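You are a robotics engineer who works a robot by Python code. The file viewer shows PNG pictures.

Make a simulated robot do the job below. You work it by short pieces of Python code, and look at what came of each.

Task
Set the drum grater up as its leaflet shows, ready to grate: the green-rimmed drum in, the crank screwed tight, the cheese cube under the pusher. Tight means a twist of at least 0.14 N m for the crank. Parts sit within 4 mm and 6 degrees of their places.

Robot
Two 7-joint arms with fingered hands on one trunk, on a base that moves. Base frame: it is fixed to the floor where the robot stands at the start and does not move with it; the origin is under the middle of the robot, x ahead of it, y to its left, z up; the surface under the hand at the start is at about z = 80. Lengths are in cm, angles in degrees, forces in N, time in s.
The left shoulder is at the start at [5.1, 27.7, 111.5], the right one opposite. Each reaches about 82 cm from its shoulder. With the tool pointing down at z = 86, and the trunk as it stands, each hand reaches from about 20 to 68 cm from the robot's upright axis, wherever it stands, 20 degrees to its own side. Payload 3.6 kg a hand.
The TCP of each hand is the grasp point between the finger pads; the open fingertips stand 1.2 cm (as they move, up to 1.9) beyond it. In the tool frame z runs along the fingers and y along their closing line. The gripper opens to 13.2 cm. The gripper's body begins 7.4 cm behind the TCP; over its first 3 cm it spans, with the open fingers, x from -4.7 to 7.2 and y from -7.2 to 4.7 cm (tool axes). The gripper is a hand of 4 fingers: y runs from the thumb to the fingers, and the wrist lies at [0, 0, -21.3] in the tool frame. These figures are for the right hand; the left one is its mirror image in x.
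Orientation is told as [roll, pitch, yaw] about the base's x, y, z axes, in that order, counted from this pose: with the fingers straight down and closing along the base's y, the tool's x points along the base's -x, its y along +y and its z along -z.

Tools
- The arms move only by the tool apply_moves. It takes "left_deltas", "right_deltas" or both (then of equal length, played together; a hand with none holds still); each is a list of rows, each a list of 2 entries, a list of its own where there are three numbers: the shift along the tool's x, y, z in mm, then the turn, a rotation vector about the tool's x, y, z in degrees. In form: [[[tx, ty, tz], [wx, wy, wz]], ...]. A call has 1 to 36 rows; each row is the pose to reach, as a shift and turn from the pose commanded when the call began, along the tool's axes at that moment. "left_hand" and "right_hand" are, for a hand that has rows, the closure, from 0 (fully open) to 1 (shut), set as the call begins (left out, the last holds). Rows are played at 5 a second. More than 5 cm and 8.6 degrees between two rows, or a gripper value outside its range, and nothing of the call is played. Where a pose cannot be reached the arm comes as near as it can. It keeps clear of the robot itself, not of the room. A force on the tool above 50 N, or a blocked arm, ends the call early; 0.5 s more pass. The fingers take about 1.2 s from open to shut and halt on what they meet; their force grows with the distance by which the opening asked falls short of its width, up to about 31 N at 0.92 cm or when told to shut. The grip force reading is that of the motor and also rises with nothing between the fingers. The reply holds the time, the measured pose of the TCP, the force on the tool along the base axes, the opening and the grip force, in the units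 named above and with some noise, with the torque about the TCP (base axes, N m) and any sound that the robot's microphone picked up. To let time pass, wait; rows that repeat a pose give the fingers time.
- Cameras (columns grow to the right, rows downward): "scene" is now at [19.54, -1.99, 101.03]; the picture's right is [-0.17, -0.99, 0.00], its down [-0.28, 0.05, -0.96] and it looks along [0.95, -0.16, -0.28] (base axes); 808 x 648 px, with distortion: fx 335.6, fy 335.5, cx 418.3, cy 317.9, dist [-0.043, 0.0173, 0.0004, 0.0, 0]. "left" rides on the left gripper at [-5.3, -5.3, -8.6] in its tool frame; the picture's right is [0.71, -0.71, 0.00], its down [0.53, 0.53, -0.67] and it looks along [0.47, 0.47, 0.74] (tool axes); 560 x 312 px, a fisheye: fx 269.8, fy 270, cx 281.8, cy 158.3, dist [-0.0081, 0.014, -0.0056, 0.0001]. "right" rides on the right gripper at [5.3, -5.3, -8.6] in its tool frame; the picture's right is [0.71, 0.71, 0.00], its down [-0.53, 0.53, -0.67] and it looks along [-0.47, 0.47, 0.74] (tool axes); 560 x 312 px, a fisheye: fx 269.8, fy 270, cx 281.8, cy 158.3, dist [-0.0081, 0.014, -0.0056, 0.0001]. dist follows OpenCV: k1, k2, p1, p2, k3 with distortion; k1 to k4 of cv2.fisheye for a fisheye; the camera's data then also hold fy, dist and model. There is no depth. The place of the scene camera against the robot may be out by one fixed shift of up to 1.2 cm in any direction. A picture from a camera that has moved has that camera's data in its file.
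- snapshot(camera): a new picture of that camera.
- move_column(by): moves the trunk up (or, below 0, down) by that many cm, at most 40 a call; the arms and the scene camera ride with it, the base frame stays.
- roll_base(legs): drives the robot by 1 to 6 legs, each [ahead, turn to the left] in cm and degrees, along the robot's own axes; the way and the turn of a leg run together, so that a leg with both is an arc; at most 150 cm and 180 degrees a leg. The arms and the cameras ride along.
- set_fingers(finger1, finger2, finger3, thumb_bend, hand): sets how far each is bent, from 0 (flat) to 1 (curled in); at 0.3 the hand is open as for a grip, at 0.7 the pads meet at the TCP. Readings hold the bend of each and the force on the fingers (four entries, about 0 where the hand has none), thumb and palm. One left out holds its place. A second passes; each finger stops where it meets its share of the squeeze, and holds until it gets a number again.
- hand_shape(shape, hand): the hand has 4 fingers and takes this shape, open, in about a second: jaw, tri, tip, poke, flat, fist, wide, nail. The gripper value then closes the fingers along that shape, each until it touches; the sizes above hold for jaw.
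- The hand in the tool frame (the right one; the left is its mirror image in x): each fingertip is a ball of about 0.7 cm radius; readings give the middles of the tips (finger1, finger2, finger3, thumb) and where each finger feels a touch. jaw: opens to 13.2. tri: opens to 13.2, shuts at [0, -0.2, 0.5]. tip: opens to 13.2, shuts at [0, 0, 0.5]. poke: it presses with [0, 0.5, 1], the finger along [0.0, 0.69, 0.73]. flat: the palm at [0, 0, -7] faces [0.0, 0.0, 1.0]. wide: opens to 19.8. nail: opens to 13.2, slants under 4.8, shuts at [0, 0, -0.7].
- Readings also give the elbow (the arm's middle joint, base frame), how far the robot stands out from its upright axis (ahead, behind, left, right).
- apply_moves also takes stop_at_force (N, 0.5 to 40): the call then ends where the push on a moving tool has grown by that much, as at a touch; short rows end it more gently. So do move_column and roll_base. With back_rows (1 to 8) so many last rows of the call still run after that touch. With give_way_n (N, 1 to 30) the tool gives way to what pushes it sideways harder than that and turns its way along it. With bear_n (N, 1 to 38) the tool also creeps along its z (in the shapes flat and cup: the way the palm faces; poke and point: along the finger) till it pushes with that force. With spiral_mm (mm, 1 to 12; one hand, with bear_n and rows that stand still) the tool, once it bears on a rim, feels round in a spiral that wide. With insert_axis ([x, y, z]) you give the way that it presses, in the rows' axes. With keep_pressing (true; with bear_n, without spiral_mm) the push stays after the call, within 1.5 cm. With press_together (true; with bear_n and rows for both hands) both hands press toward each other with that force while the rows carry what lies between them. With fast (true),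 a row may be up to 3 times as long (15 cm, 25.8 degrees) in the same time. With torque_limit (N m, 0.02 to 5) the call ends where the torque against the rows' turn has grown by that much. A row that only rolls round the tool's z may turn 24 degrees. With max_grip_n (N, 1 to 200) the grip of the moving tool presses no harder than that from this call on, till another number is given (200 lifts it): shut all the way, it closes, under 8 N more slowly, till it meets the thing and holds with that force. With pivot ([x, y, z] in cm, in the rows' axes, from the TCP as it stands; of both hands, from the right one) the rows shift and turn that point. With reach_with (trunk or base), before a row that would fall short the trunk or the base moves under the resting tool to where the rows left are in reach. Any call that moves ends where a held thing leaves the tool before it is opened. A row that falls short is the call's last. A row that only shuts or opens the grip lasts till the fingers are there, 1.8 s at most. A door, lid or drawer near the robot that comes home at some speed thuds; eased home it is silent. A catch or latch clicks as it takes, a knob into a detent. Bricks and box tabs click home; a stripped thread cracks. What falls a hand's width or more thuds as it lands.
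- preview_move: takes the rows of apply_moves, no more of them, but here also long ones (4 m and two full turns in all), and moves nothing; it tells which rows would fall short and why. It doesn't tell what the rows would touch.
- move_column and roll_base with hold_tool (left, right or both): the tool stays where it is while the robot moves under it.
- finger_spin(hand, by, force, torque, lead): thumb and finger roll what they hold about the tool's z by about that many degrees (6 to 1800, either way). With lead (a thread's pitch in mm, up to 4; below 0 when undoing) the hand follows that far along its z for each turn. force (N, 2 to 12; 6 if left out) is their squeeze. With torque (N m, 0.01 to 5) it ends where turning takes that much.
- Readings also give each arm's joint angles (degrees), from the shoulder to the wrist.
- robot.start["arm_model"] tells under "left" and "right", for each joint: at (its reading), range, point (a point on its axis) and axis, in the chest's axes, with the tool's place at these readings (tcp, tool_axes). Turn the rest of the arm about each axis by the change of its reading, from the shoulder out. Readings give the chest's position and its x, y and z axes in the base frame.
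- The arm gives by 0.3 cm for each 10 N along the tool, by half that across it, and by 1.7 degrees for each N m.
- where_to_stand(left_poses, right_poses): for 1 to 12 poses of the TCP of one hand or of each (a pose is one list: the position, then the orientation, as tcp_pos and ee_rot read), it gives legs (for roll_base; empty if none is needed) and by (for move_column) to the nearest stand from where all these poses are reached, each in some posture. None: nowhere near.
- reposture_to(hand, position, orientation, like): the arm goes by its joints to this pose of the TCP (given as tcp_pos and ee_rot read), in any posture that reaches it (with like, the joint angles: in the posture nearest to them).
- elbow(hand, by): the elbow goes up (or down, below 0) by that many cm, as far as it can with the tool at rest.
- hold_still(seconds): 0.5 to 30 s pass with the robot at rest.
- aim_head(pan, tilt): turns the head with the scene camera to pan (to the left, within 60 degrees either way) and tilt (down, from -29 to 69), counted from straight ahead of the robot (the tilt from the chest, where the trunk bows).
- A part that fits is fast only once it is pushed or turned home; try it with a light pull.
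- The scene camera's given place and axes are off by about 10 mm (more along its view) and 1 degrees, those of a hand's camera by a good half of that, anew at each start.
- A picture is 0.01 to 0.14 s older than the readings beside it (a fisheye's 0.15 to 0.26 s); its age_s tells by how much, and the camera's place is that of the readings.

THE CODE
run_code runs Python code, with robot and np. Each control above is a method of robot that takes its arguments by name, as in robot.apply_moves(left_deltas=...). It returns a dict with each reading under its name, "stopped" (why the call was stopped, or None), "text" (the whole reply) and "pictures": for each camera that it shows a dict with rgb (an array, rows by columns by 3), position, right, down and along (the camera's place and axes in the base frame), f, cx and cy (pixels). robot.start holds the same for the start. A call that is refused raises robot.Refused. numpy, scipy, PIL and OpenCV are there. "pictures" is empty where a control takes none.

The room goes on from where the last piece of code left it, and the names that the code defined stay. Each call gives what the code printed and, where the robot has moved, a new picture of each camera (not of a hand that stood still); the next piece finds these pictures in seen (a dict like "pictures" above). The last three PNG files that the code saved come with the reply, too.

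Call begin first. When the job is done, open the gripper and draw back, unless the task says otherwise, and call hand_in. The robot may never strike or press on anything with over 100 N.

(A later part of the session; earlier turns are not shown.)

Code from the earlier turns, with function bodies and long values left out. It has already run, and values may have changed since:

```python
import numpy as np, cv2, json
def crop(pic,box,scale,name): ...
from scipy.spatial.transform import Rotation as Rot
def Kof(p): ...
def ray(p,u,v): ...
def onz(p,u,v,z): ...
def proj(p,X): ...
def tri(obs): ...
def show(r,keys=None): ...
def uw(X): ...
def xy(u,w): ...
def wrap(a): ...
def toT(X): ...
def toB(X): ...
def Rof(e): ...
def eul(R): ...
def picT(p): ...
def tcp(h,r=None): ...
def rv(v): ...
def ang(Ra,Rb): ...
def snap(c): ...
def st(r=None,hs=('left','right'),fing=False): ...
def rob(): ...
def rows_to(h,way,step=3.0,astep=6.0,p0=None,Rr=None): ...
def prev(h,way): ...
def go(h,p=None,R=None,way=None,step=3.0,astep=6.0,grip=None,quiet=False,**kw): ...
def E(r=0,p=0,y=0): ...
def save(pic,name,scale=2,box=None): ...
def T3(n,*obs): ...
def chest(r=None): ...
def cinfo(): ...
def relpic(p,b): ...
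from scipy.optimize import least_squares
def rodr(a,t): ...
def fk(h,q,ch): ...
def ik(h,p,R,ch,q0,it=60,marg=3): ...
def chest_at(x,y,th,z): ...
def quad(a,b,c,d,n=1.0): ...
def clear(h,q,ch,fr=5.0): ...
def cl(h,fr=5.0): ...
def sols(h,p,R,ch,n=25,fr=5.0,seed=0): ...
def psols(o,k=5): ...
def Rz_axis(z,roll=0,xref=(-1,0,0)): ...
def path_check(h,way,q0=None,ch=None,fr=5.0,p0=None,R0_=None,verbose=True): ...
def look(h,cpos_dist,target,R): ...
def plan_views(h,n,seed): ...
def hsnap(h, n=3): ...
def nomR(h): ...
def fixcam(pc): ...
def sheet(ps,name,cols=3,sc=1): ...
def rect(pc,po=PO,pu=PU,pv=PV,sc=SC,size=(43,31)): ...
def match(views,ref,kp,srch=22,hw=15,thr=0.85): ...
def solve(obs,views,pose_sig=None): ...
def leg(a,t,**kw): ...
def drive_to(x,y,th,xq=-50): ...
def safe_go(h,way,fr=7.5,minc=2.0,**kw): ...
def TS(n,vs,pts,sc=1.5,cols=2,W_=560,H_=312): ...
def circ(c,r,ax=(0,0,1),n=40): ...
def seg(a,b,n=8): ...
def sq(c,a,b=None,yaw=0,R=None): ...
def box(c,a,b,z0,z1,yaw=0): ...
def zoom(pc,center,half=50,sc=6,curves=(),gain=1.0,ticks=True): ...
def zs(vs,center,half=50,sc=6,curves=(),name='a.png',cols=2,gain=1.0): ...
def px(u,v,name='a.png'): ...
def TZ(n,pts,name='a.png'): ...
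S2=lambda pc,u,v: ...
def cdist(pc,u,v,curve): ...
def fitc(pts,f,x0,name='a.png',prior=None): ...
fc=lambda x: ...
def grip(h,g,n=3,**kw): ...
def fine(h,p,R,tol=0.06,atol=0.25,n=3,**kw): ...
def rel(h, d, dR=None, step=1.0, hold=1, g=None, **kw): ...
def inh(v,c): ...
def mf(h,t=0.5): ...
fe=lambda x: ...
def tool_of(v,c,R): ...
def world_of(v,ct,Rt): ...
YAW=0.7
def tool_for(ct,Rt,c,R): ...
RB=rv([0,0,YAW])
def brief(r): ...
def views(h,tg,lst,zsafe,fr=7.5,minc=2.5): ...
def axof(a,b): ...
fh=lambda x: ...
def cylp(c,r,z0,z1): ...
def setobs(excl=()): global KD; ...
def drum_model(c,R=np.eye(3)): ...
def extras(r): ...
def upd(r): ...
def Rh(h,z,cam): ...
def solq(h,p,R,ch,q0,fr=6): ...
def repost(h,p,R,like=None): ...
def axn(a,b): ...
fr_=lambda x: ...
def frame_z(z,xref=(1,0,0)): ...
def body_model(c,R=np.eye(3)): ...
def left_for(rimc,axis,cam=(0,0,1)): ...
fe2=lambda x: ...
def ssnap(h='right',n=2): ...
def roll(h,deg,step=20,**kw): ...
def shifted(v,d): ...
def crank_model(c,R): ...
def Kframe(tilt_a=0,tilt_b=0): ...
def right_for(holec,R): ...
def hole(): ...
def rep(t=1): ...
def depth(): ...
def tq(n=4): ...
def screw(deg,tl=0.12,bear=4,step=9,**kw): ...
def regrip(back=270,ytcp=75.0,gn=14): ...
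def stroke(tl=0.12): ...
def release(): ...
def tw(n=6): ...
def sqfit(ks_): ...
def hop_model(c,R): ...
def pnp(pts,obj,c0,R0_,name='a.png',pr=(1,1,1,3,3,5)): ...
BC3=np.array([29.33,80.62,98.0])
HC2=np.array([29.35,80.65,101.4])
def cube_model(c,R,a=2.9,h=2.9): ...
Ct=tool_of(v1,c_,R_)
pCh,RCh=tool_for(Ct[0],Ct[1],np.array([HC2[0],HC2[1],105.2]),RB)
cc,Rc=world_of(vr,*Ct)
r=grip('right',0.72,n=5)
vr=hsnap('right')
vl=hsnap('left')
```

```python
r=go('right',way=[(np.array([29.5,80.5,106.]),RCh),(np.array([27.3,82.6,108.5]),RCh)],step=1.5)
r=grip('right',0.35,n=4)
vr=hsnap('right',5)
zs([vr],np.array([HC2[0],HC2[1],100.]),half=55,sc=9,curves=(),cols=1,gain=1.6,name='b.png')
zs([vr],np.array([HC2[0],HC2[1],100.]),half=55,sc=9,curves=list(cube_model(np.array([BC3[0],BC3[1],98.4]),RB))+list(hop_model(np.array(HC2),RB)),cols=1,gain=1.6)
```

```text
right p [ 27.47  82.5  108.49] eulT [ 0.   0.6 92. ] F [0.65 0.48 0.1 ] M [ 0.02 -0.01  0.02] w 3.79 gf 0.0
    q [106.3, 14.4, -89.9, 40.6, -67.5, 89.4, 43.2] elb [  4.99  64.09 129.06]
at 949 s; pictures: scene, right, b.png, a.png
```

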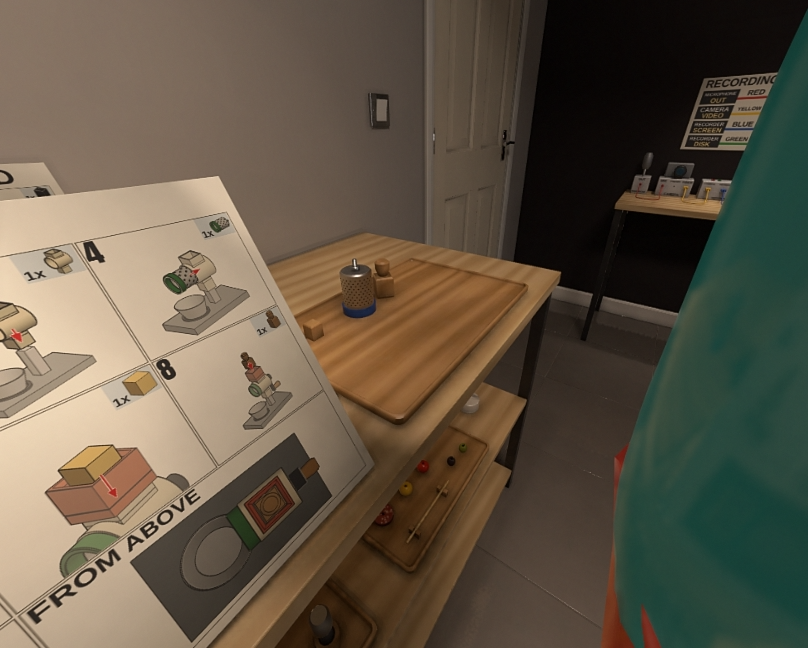

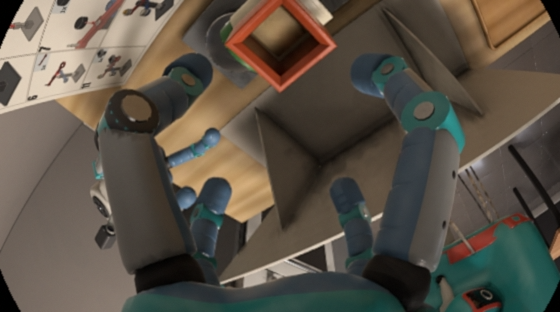

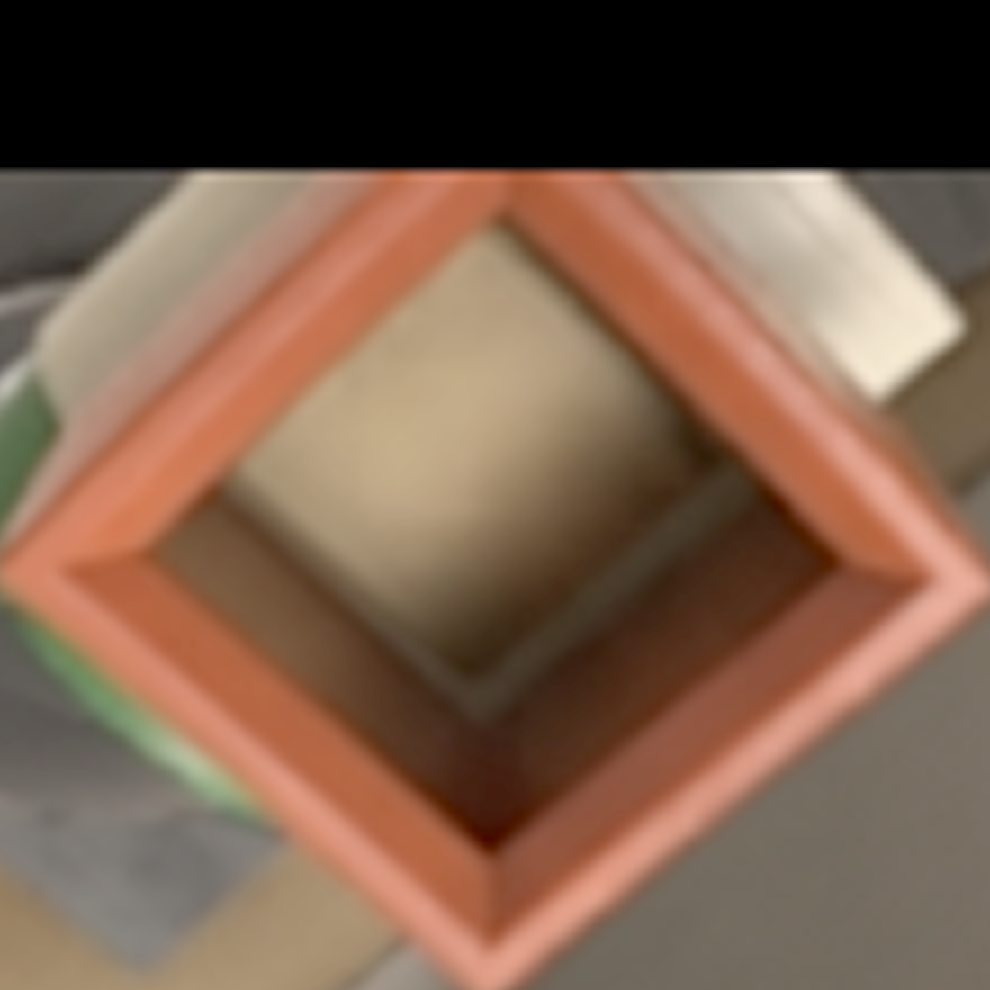

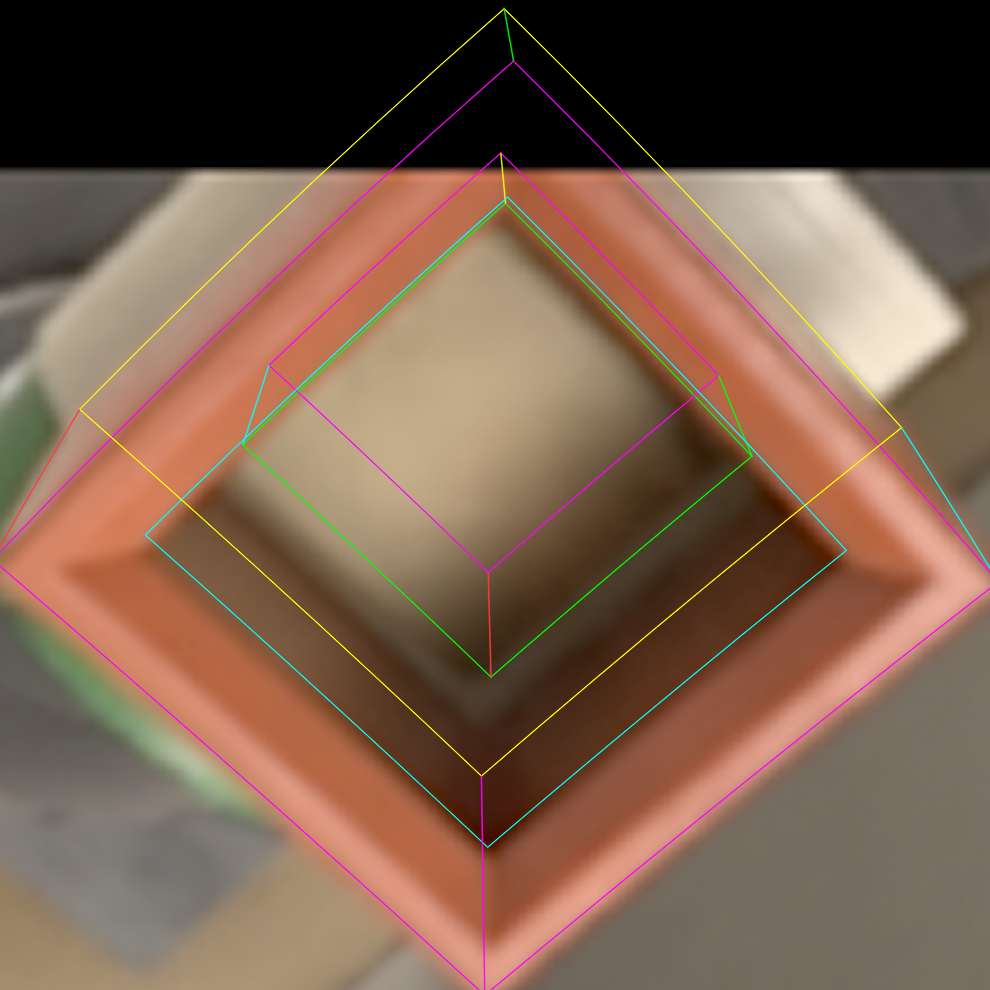

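```python
setobs(('cheese',))
r=safe_go('right',[(np.array([28.5,74,110.]),RCh),(np.array([28,60,110.]),RCh),(np.array([24,45,104.]),E(0,0,90))],fr=6,minc=1.5,step=3)
```

```text
right p [ 23.86  44.97 103.89] eulT [-0.1 -0.1 89.8] F [-0.06 -0.63  0.8 ] M [-0.01 -0.02  0.  ] w 8.49 gf 0.1
    q [91.8, 69.5, -93.0, 79.1, -73.4, 80.1, 25.0] elb [ -3.53  35.62 129.35]
at 953 s; pictures: scene, right
```

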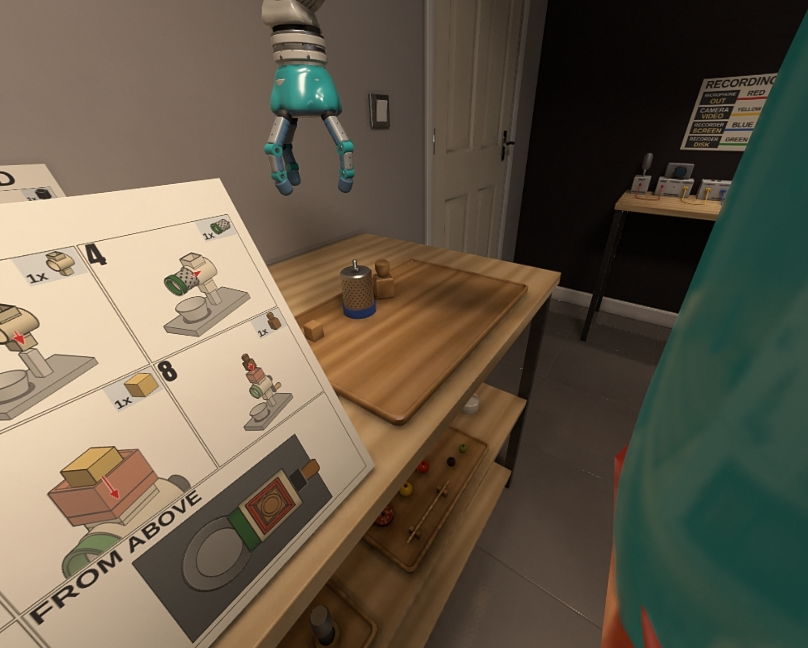

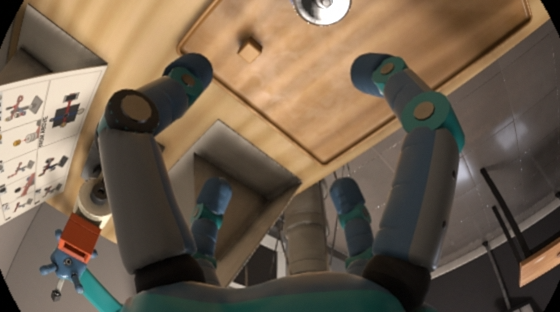

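```python
tgp=np.array([24.75,32.05,84.5])
VP=views('right',tgp,[(E(0,0,95),25),(E(0,0,50),23),(E(0,0,5),24)],zsafe=97,fr=6.5,minc=1.8)
zs(VP,tgp,half=55,sc=6,cols=2,gain=1.3)
```

```text
[31.79 26.1  94.49] unsafe 3.92 {'up': 19.8, 'fore': 21.0, 'hand': 11.5, 'cam': 16.5, 'fing': 5.4}
  * NOTE right hand out of reach, approached as far as the arm can : row 8 (row 8: the arm is stretched; short by 1.0 cm and 0.0 degrees)
[25.52 24.59 93.82] {'up': 22.5, 'fore': 23.3, 'hand': 11.7, 'cam': 17.4, 'fing': 5.8}
[18.94 25.48 93.66] {'up': 34.0, 'fore': 23.6, 'hand': 12.2, 'cam': 18.3, 'fing': 6.2}
at 959 s; pictures: scene, right, a.png
```

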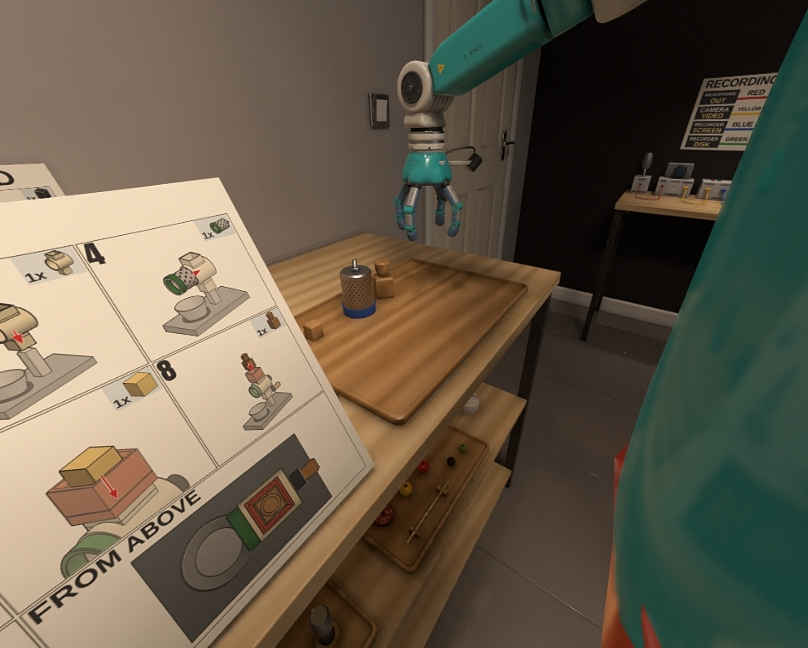

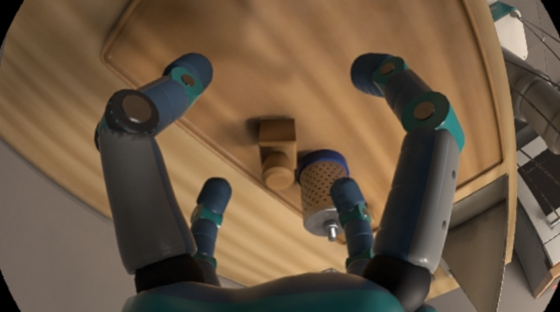

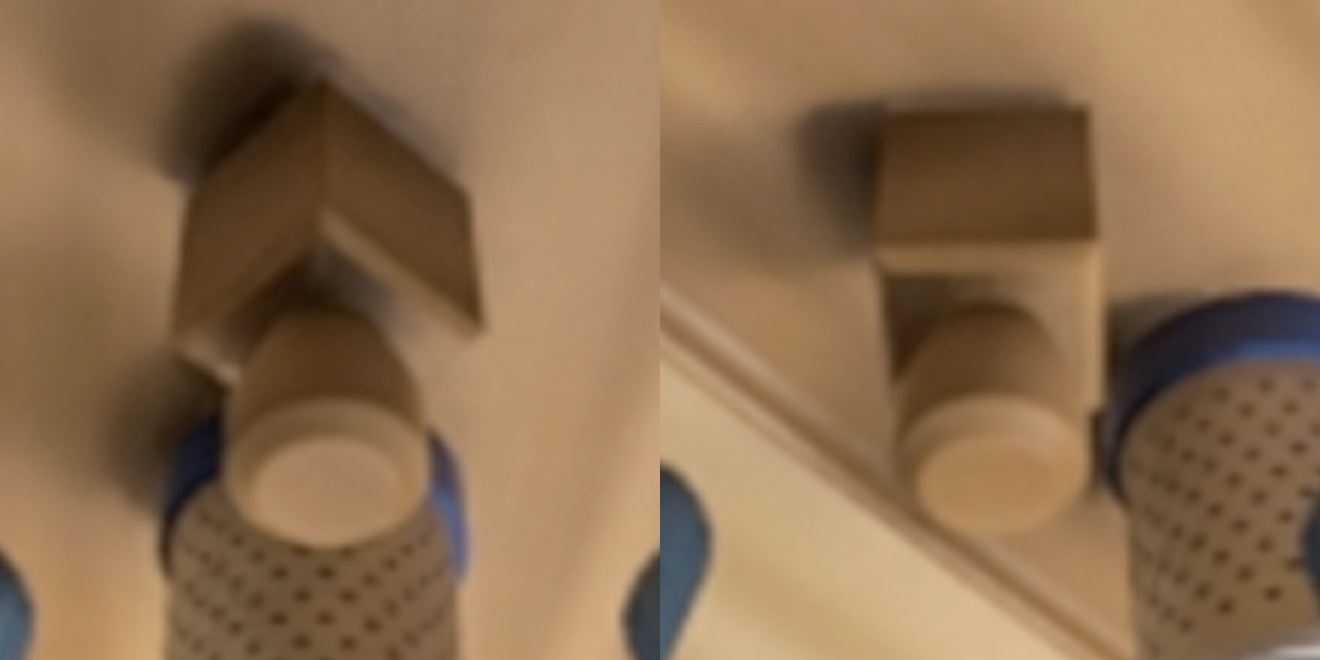

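```python
VP+=views('right',tgp,[(E(0,0,-35),23)],zsafe=95,fr=6.5,minc=1.8)
vs_=snap('scene')
zs(VP,tgp,half=50,sc=7,cols=2,gain=1.3)
zs([vs_],tgp,half=35,sc=12,cols=1,gain=1.5,name='b.png')
```

```text
[16.84 30.55 93.18] {'up': 35.2, 'fore': 21.9, 'hand': 11.4, 'cam': 17.4, 'fing': 4.2}
at 962 s; pictures: scene, right, a.png, b.png
```

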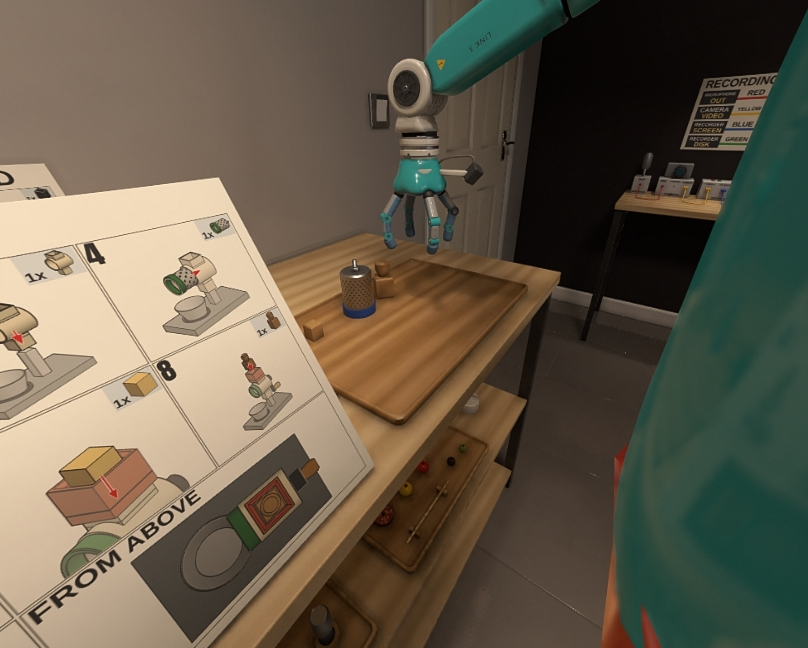

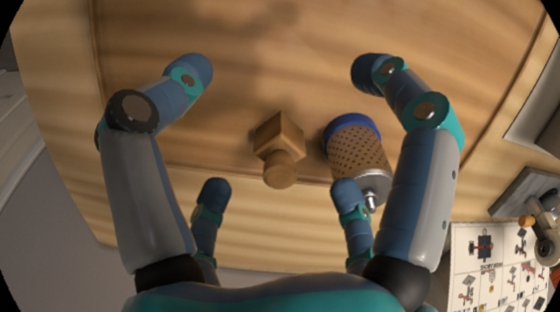

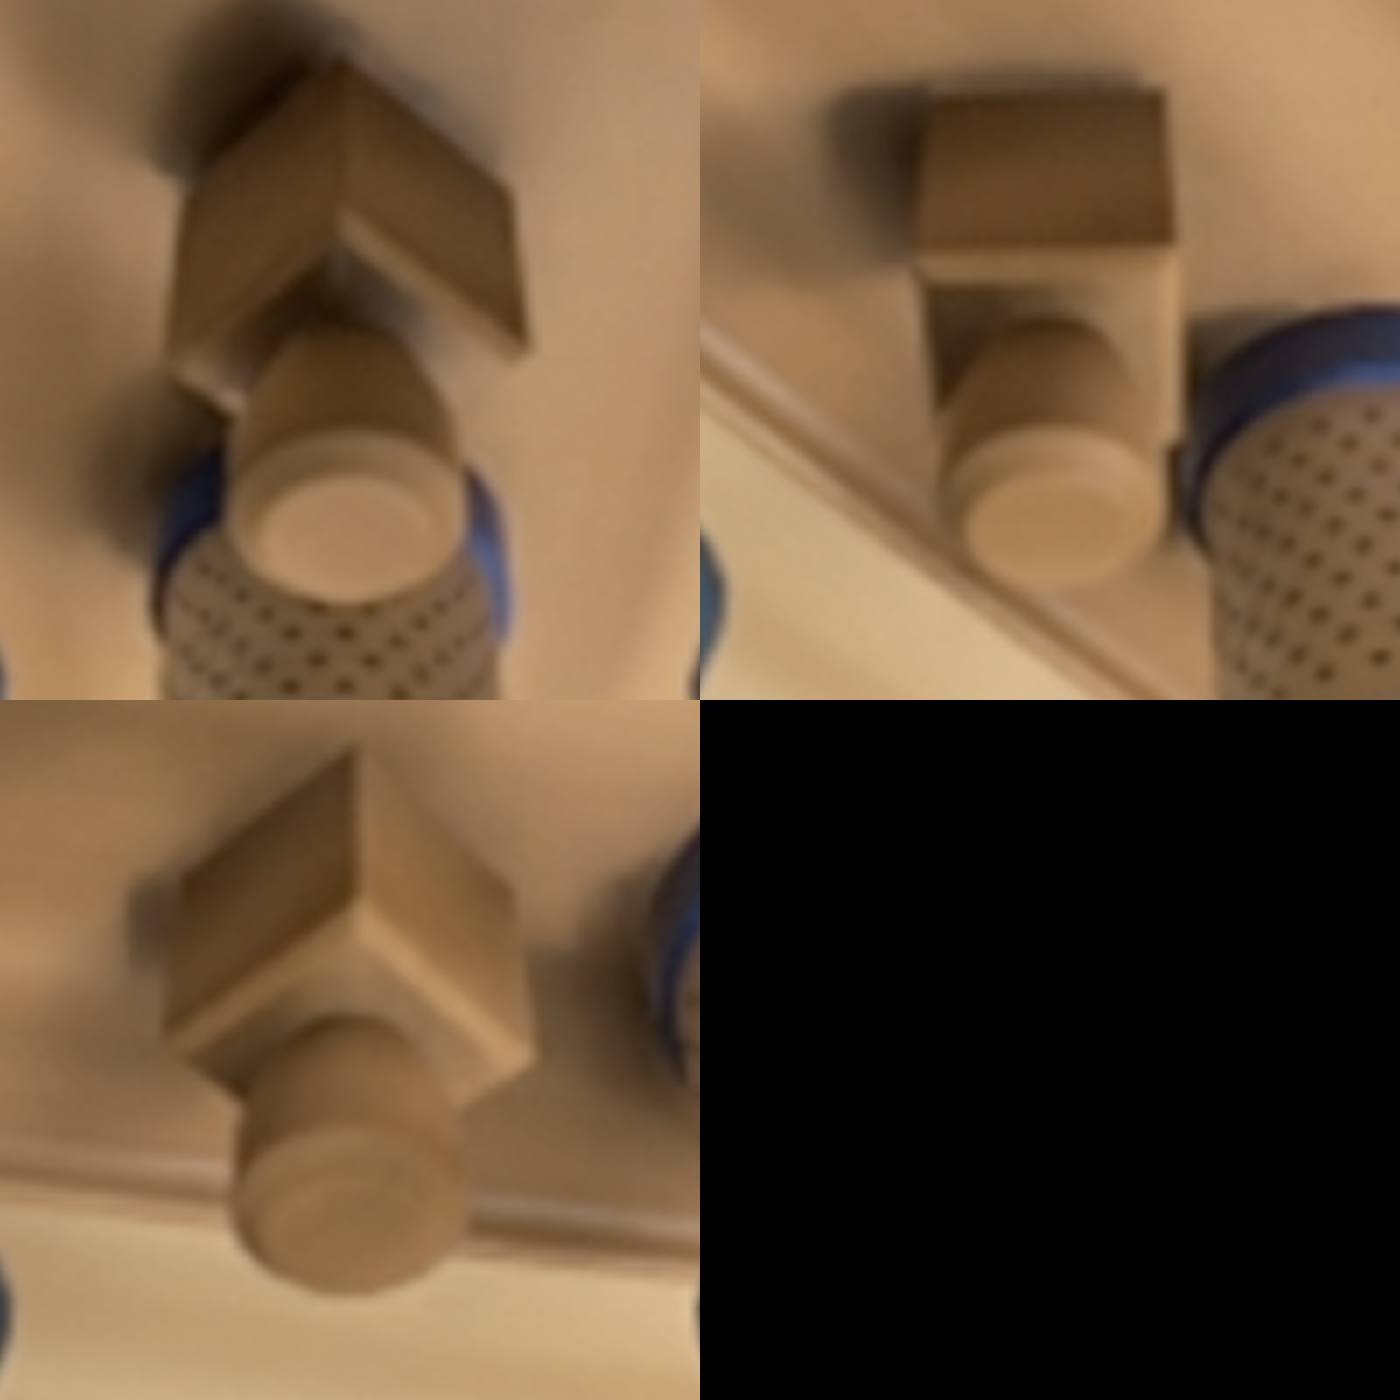

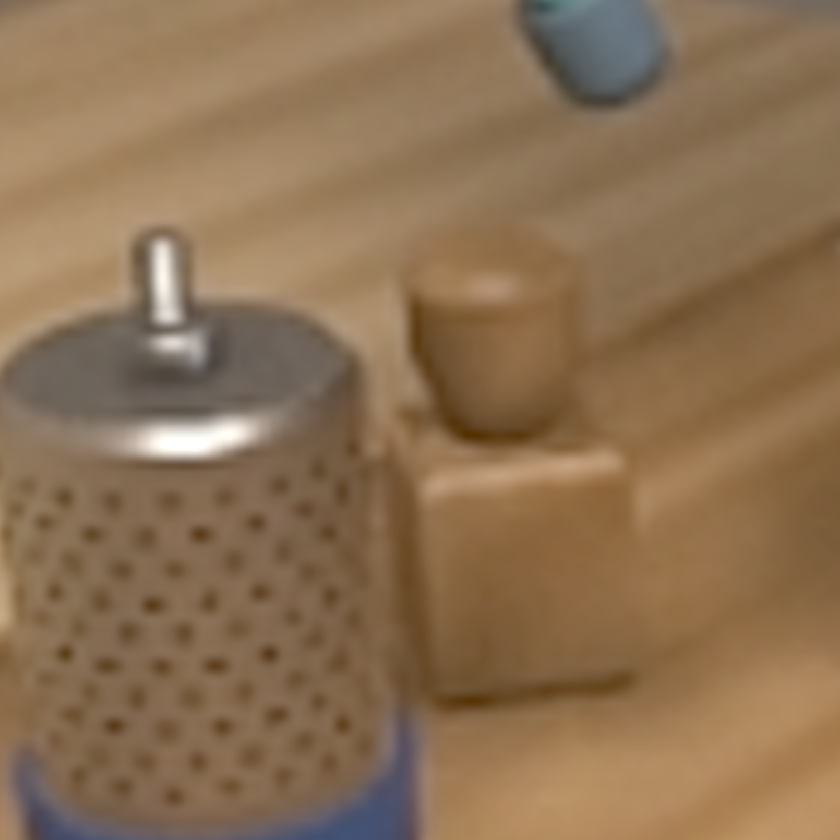

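```python
obsP=[('A',0,(343,57)),('A',1,(343,208)),('B',0,(511,190)),('B',1,(529,348)),('D',0,(185,192)),('D',1,(165,358)),
('A',0,(930,92)),('A',1,(915,252)),('B',0,(1166,88)),('B',1,(1176,245)),
('B',0,(358,742)),('B',1,(358,905)),('A',0,(182,880)),('A',1,(162,1042)),('C',0,(515,893)),('C',1,(536,1050))]
cor={'A':(-1,-1),'B':(-1,1),'C':(1,1),'D':(1,-1)}
obs_=[(cor[k],t,px(*uv)) for k,t,uv in obsP]
def rs_(x):
    out=[]
    for (sx,sy),t,o in obs_:
        P=np.array([x[0],x[1],x[3] if t else x[2]])+rv([0,0,x[4]])@np.array([sx*x[5],sy*x[6],0])
        out+=list(proj(o[0],P)[0]-o[1:])
    return np.array(out)
s_=least_squares(rs_,[24.75,32.05,80.8,84.3,48,1.6,1.6]); print(s_.x,np.sqrt(np.mean(s_.fun**2)))
KT=TZ('knob top',[(346,535),(1050,530),(350,1225)])
PX=s_.x
def push_model(c,R,a=None):
    # c = centre of the block's bottom
    a=a or (PX[5]+PX[6])/2; hb=PX[3]-PX[2]; H=KT[2]-PX[2]
    cs=list(cube_model(c+R@np.array([0,0,hb]),R,2*a,hb))
    th=np.linspace(0,2*np.pi,40)
    for z,rr in ((H,0.95),(H-0.5,1.3),(H-1.2,1.3),(hb+0.3,0.85)):
        cs.append(c+(R@np.c_[rr*np.cos(th),rr*np.sin(th),0*th+z].T).T)
    return cs
zs(VP,tgp,half=50,sc=7,cols=2,gain=1.3,curves=push_model(np.array([PX[0],PX[1],PX[2]]),rv([0,0,PX[4]])))
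```

```text
[24.78 32.03 80.87 84.44 52.73  1.67  1.67] 0.7289822348046443
knob top [24.79 32.06 87.65] [0.13, 0.04, 0.17]
at 962 s; pictures: a.png
```

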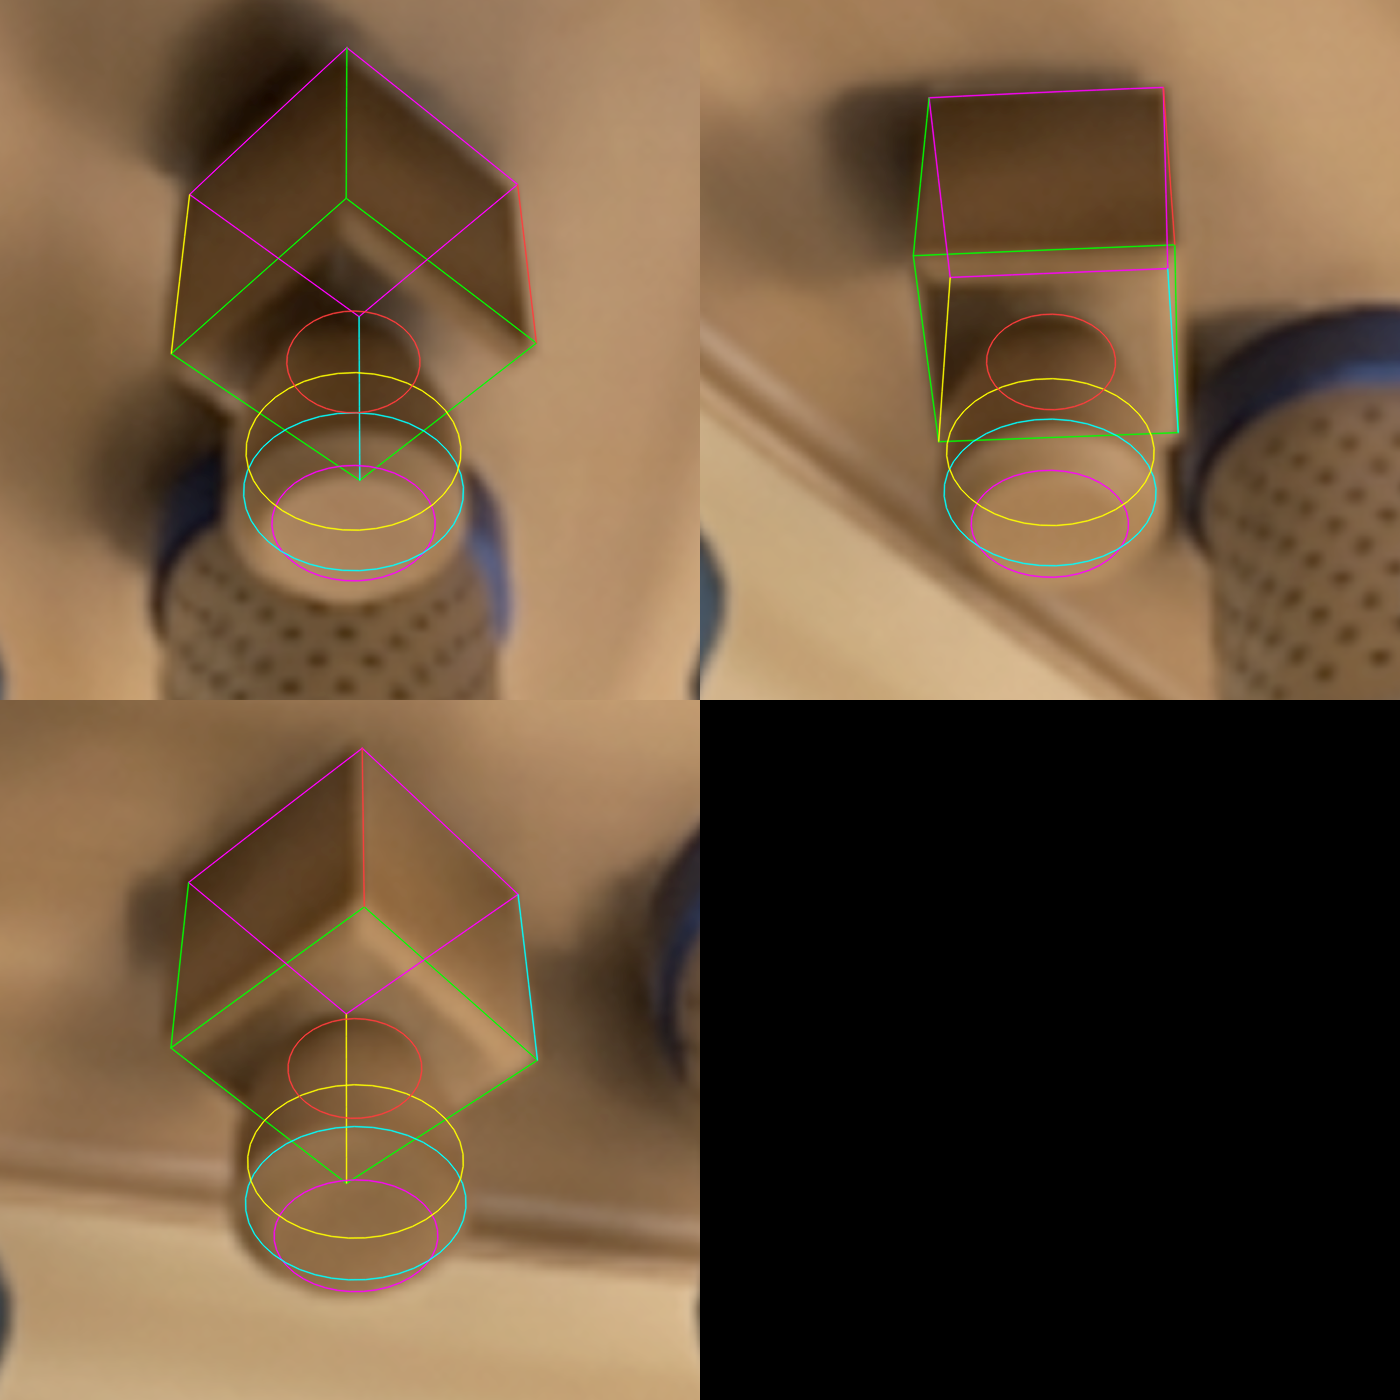

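```python
setobs(('cheese','pusher'))
PC=np.array([24.78,32.04,80.87]); PY=52.7; RP=E(0,0,PY)
r=grip('right',0.6,n=3,max_grip_n=200)
r=safe_go('right',[(np.array([20,30.5,95.]),E(0,0,5)),(np.array([24.78,32.04,94.]),RP),(np.array([24.78,32.04,90.5]),RP)],fr=4.5,minc=0.8,step=2,astep=7)
fine('right',np.array([24.78,32.04,90.0]),RP)
vr=hsnap('right')
zs([vr],PC+[0,0,4.5],half=80,sc=6,cols=1,gain=1.2,curves=push_model(PC,rv([0,0,PY])))
```

```text
right p [24.96 32.07 90.53] eulT [-0.3  0.  52.5] F [-0.05  1.12 -0.5 ] M [-0.01  0.02 -0.03] w 5.18 gf 0.0
    q [74.7, 64.0, -95.4, 52.5, -70.1, 68.6, 36.5] elb [ -2.47  35.06 121.35]
at 970 s; pictures: scene, right, a.png
```

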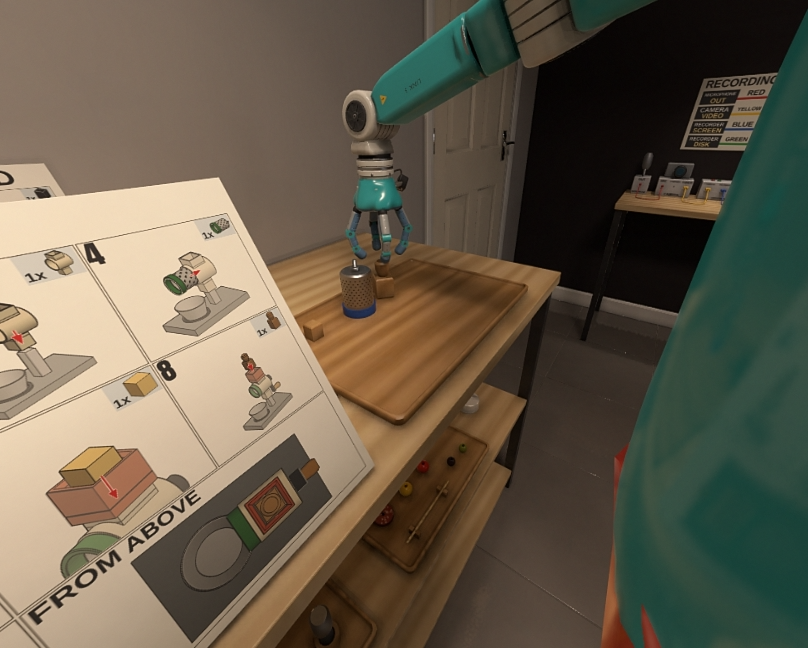

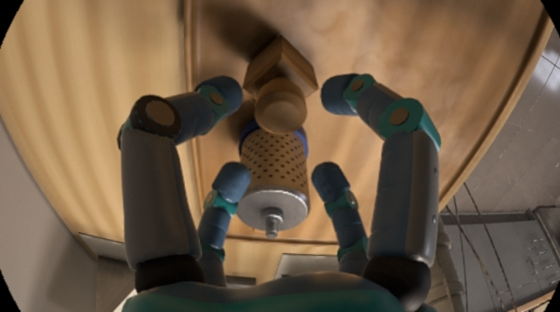

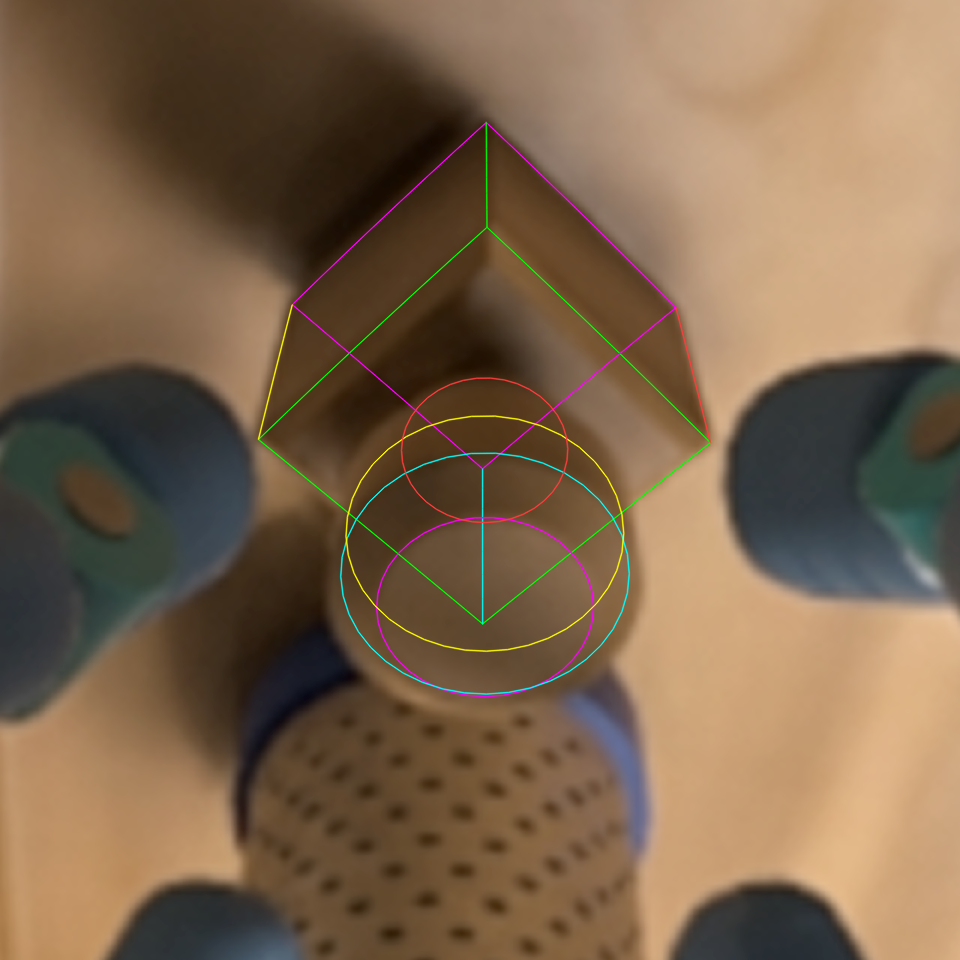

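```python
r=go('right',np.array([24.78,32.04,87.2]),RP,step=0.7,stop_at_force=2.5)
if not r['stopped']:
    fine('right',np.array([24.78,32.04,87.2]),RP,n=2)
    r=grip('right',1.0,n=8,max_grip_n=7)
    st(r,('right',),fing=True)
    r=rel('right',[0,0,3.0],step=0.7)
    st(r,('right',),fing=True)
    v1=hsnap('right',4)
    zs([v1],v1['tp']+[0,0,-2.5],half=80,sc=7,cols=1,gain=1.5)
```

```text
right p [24.58 32.03 87.1 ] eulT [-0.1 -0.1 52.6] F [-0.37  0.16  0.6 ] M [-0.02  0.01  0.02] w 5.18 gf 0.1
    q [71.3, 61.6, -95.2, 49.9, -69.9, 65.8, 35.5] elb [ -2.    35.91 119.67]
right p [24.71 31.99 87.14] eulT [ 0.   0.4 52.5] F [ 0.66  0.25 -0.5 ] M [0.03 0.01 0.01] w 2.38 gf 7.0
    q [71.4, 61.0, -95.3, 49.1, -70.0, 66.4, 35.3] elb [ -1.93  35.89 119.59]
    bend [0.64, 0.63, 0.62, 0.63] ff [7.0, 6.2, 6.9, 0.0, 6.6, 0.1] tips [[1.68, -0.01, 0.46], [0.05, 1.82, 0.45], [-2.04, 0.0, 0.48], [-0.03, -1.79, 0.52]]
    right_touch [[1.33, -0.12, 0.49], [-0.14, 1.43, 0.53], [-1.44, 0.04, 0.48], [-0.08, -1.38, 0.54]]
right p [24.68 31.97 90.27] eulT [ 0.   0.4 52.5] F [-0.51  0.34  0.4 ] M [ 0.   -0.02 -0.01] w 2.38 gf 6.5
    q [74.3, 63.8, -95.2, 52.3, -70.6, 68.9, 36.6] elb [ -2.6   35.35 121.06]
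    bend [0.64, 0.63, 0.62, 0.63] ff [7.1, 6.1, 6.9, 0.0, 6.6, 0.0] tips [[1.68, -0.01, 0.46], [0.05, 1.82, 0.45], [-2.04, 0.0, 0.48], [-0.03, -1.79, 0.52]]
    right_touch [[1.25, -0.1, 0.55], [-0.11, 1.38, 0.45], [-1.44, 0.13, 0.51], [-0.12, -1.3, 0.49]]
at 979 s; pictures: scene, right, a.png
```

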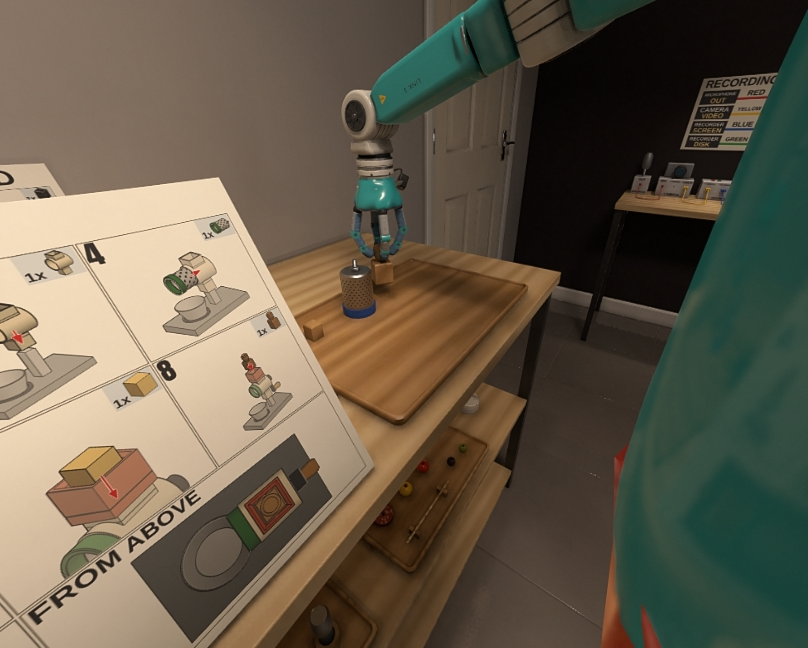

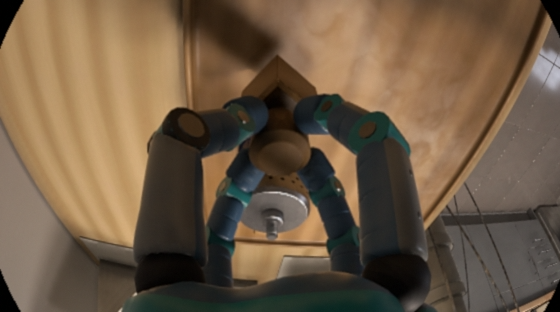

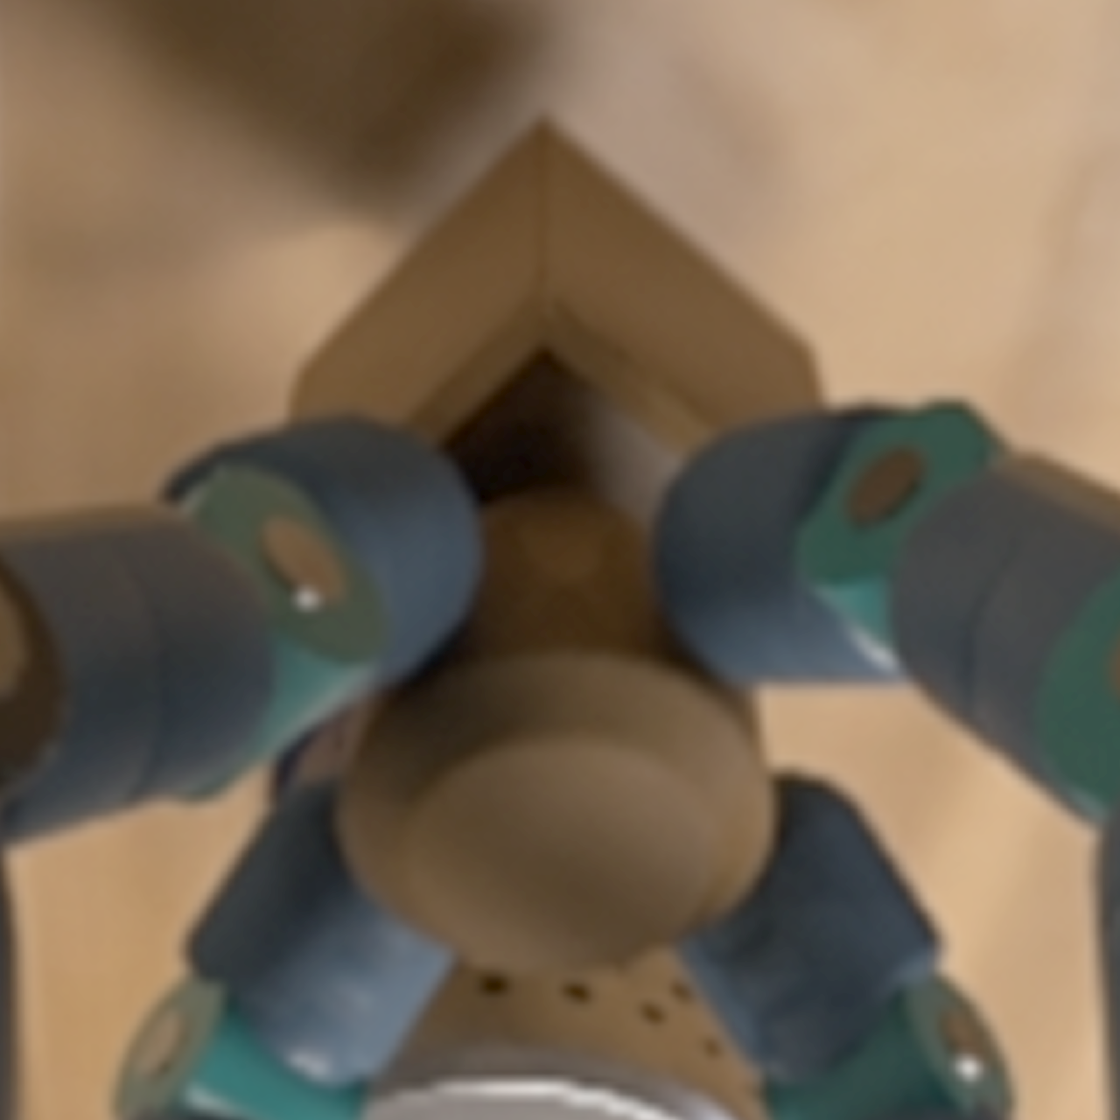

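```python
a_=1.67
cP,RPp=pnp([(545,113),(543,285),(299,372),(811,350),(562,848)],[(-a_,-a_,0),(-a_,-a_,3.57),(a_,-a_,0),(-a_,a_,0),(0,0,6.85)],v1['tp']+np.array([0.07,0.05,-6.27]),rv([0,0,PY]),pr=(.3,.3,.1,1.5,1.5,3))
Pt=tool_of(v1,cP,RPp); print(Pt, Rot.from_matrix(RPp).as_rotvec(degrees=True))
zs([v1],v1['tp']+[0,0,-2.5],half=80,sc=6,cols=1,gain=1.5,curves=push_model(cP,RPp))
RBp=rv([0,0,90+YAW])
pPu,RPu=tool_for(Pt[0],Pt[1],np.array([HC2[0],HC2[1],104.0]),RBp); print(pPu,eul(RPu))
wy=[(np.array([24.7,32,99.]),RP),(np.array([25,44,108.]),E(0,0,75)),(np.array([28,60,110.5]),RPu),(np.array([29.3,74,110.5]),RPu)]
r=safe_go('right',wy,fr=4.5,minc=1.0,step=2.5)
```

```text
pnp [-0.02  0.1   0.05  0.92 -0.13  2.25] rms 0.26
(array([-0.19,  0.06,  6.22]), array([[-1.  ,  0.04,  0.02],
       [ 0.04,  1.  , -0.01],
       [-0.02, -0.01, -1.  ]])) [ 0.8  -0.55 54.95]
[ 29.35  80.59 110.23] [-0.47  1.2  88.25]
right p [ 29.2   74.01 110.6 ] eulT [-0.2  1.1 88.2] F [ 0.2  -0.53  0.5 ] M [-0.01 -0.03  0.04] w 2.38 gf 4.8
    q [104.8, 26.5, -88.6, 48.2, -69.9, 91.2, 42.8] elb [  5.59  57.6  130.69]
at 984 s; pictures: scene, right, a.png
```

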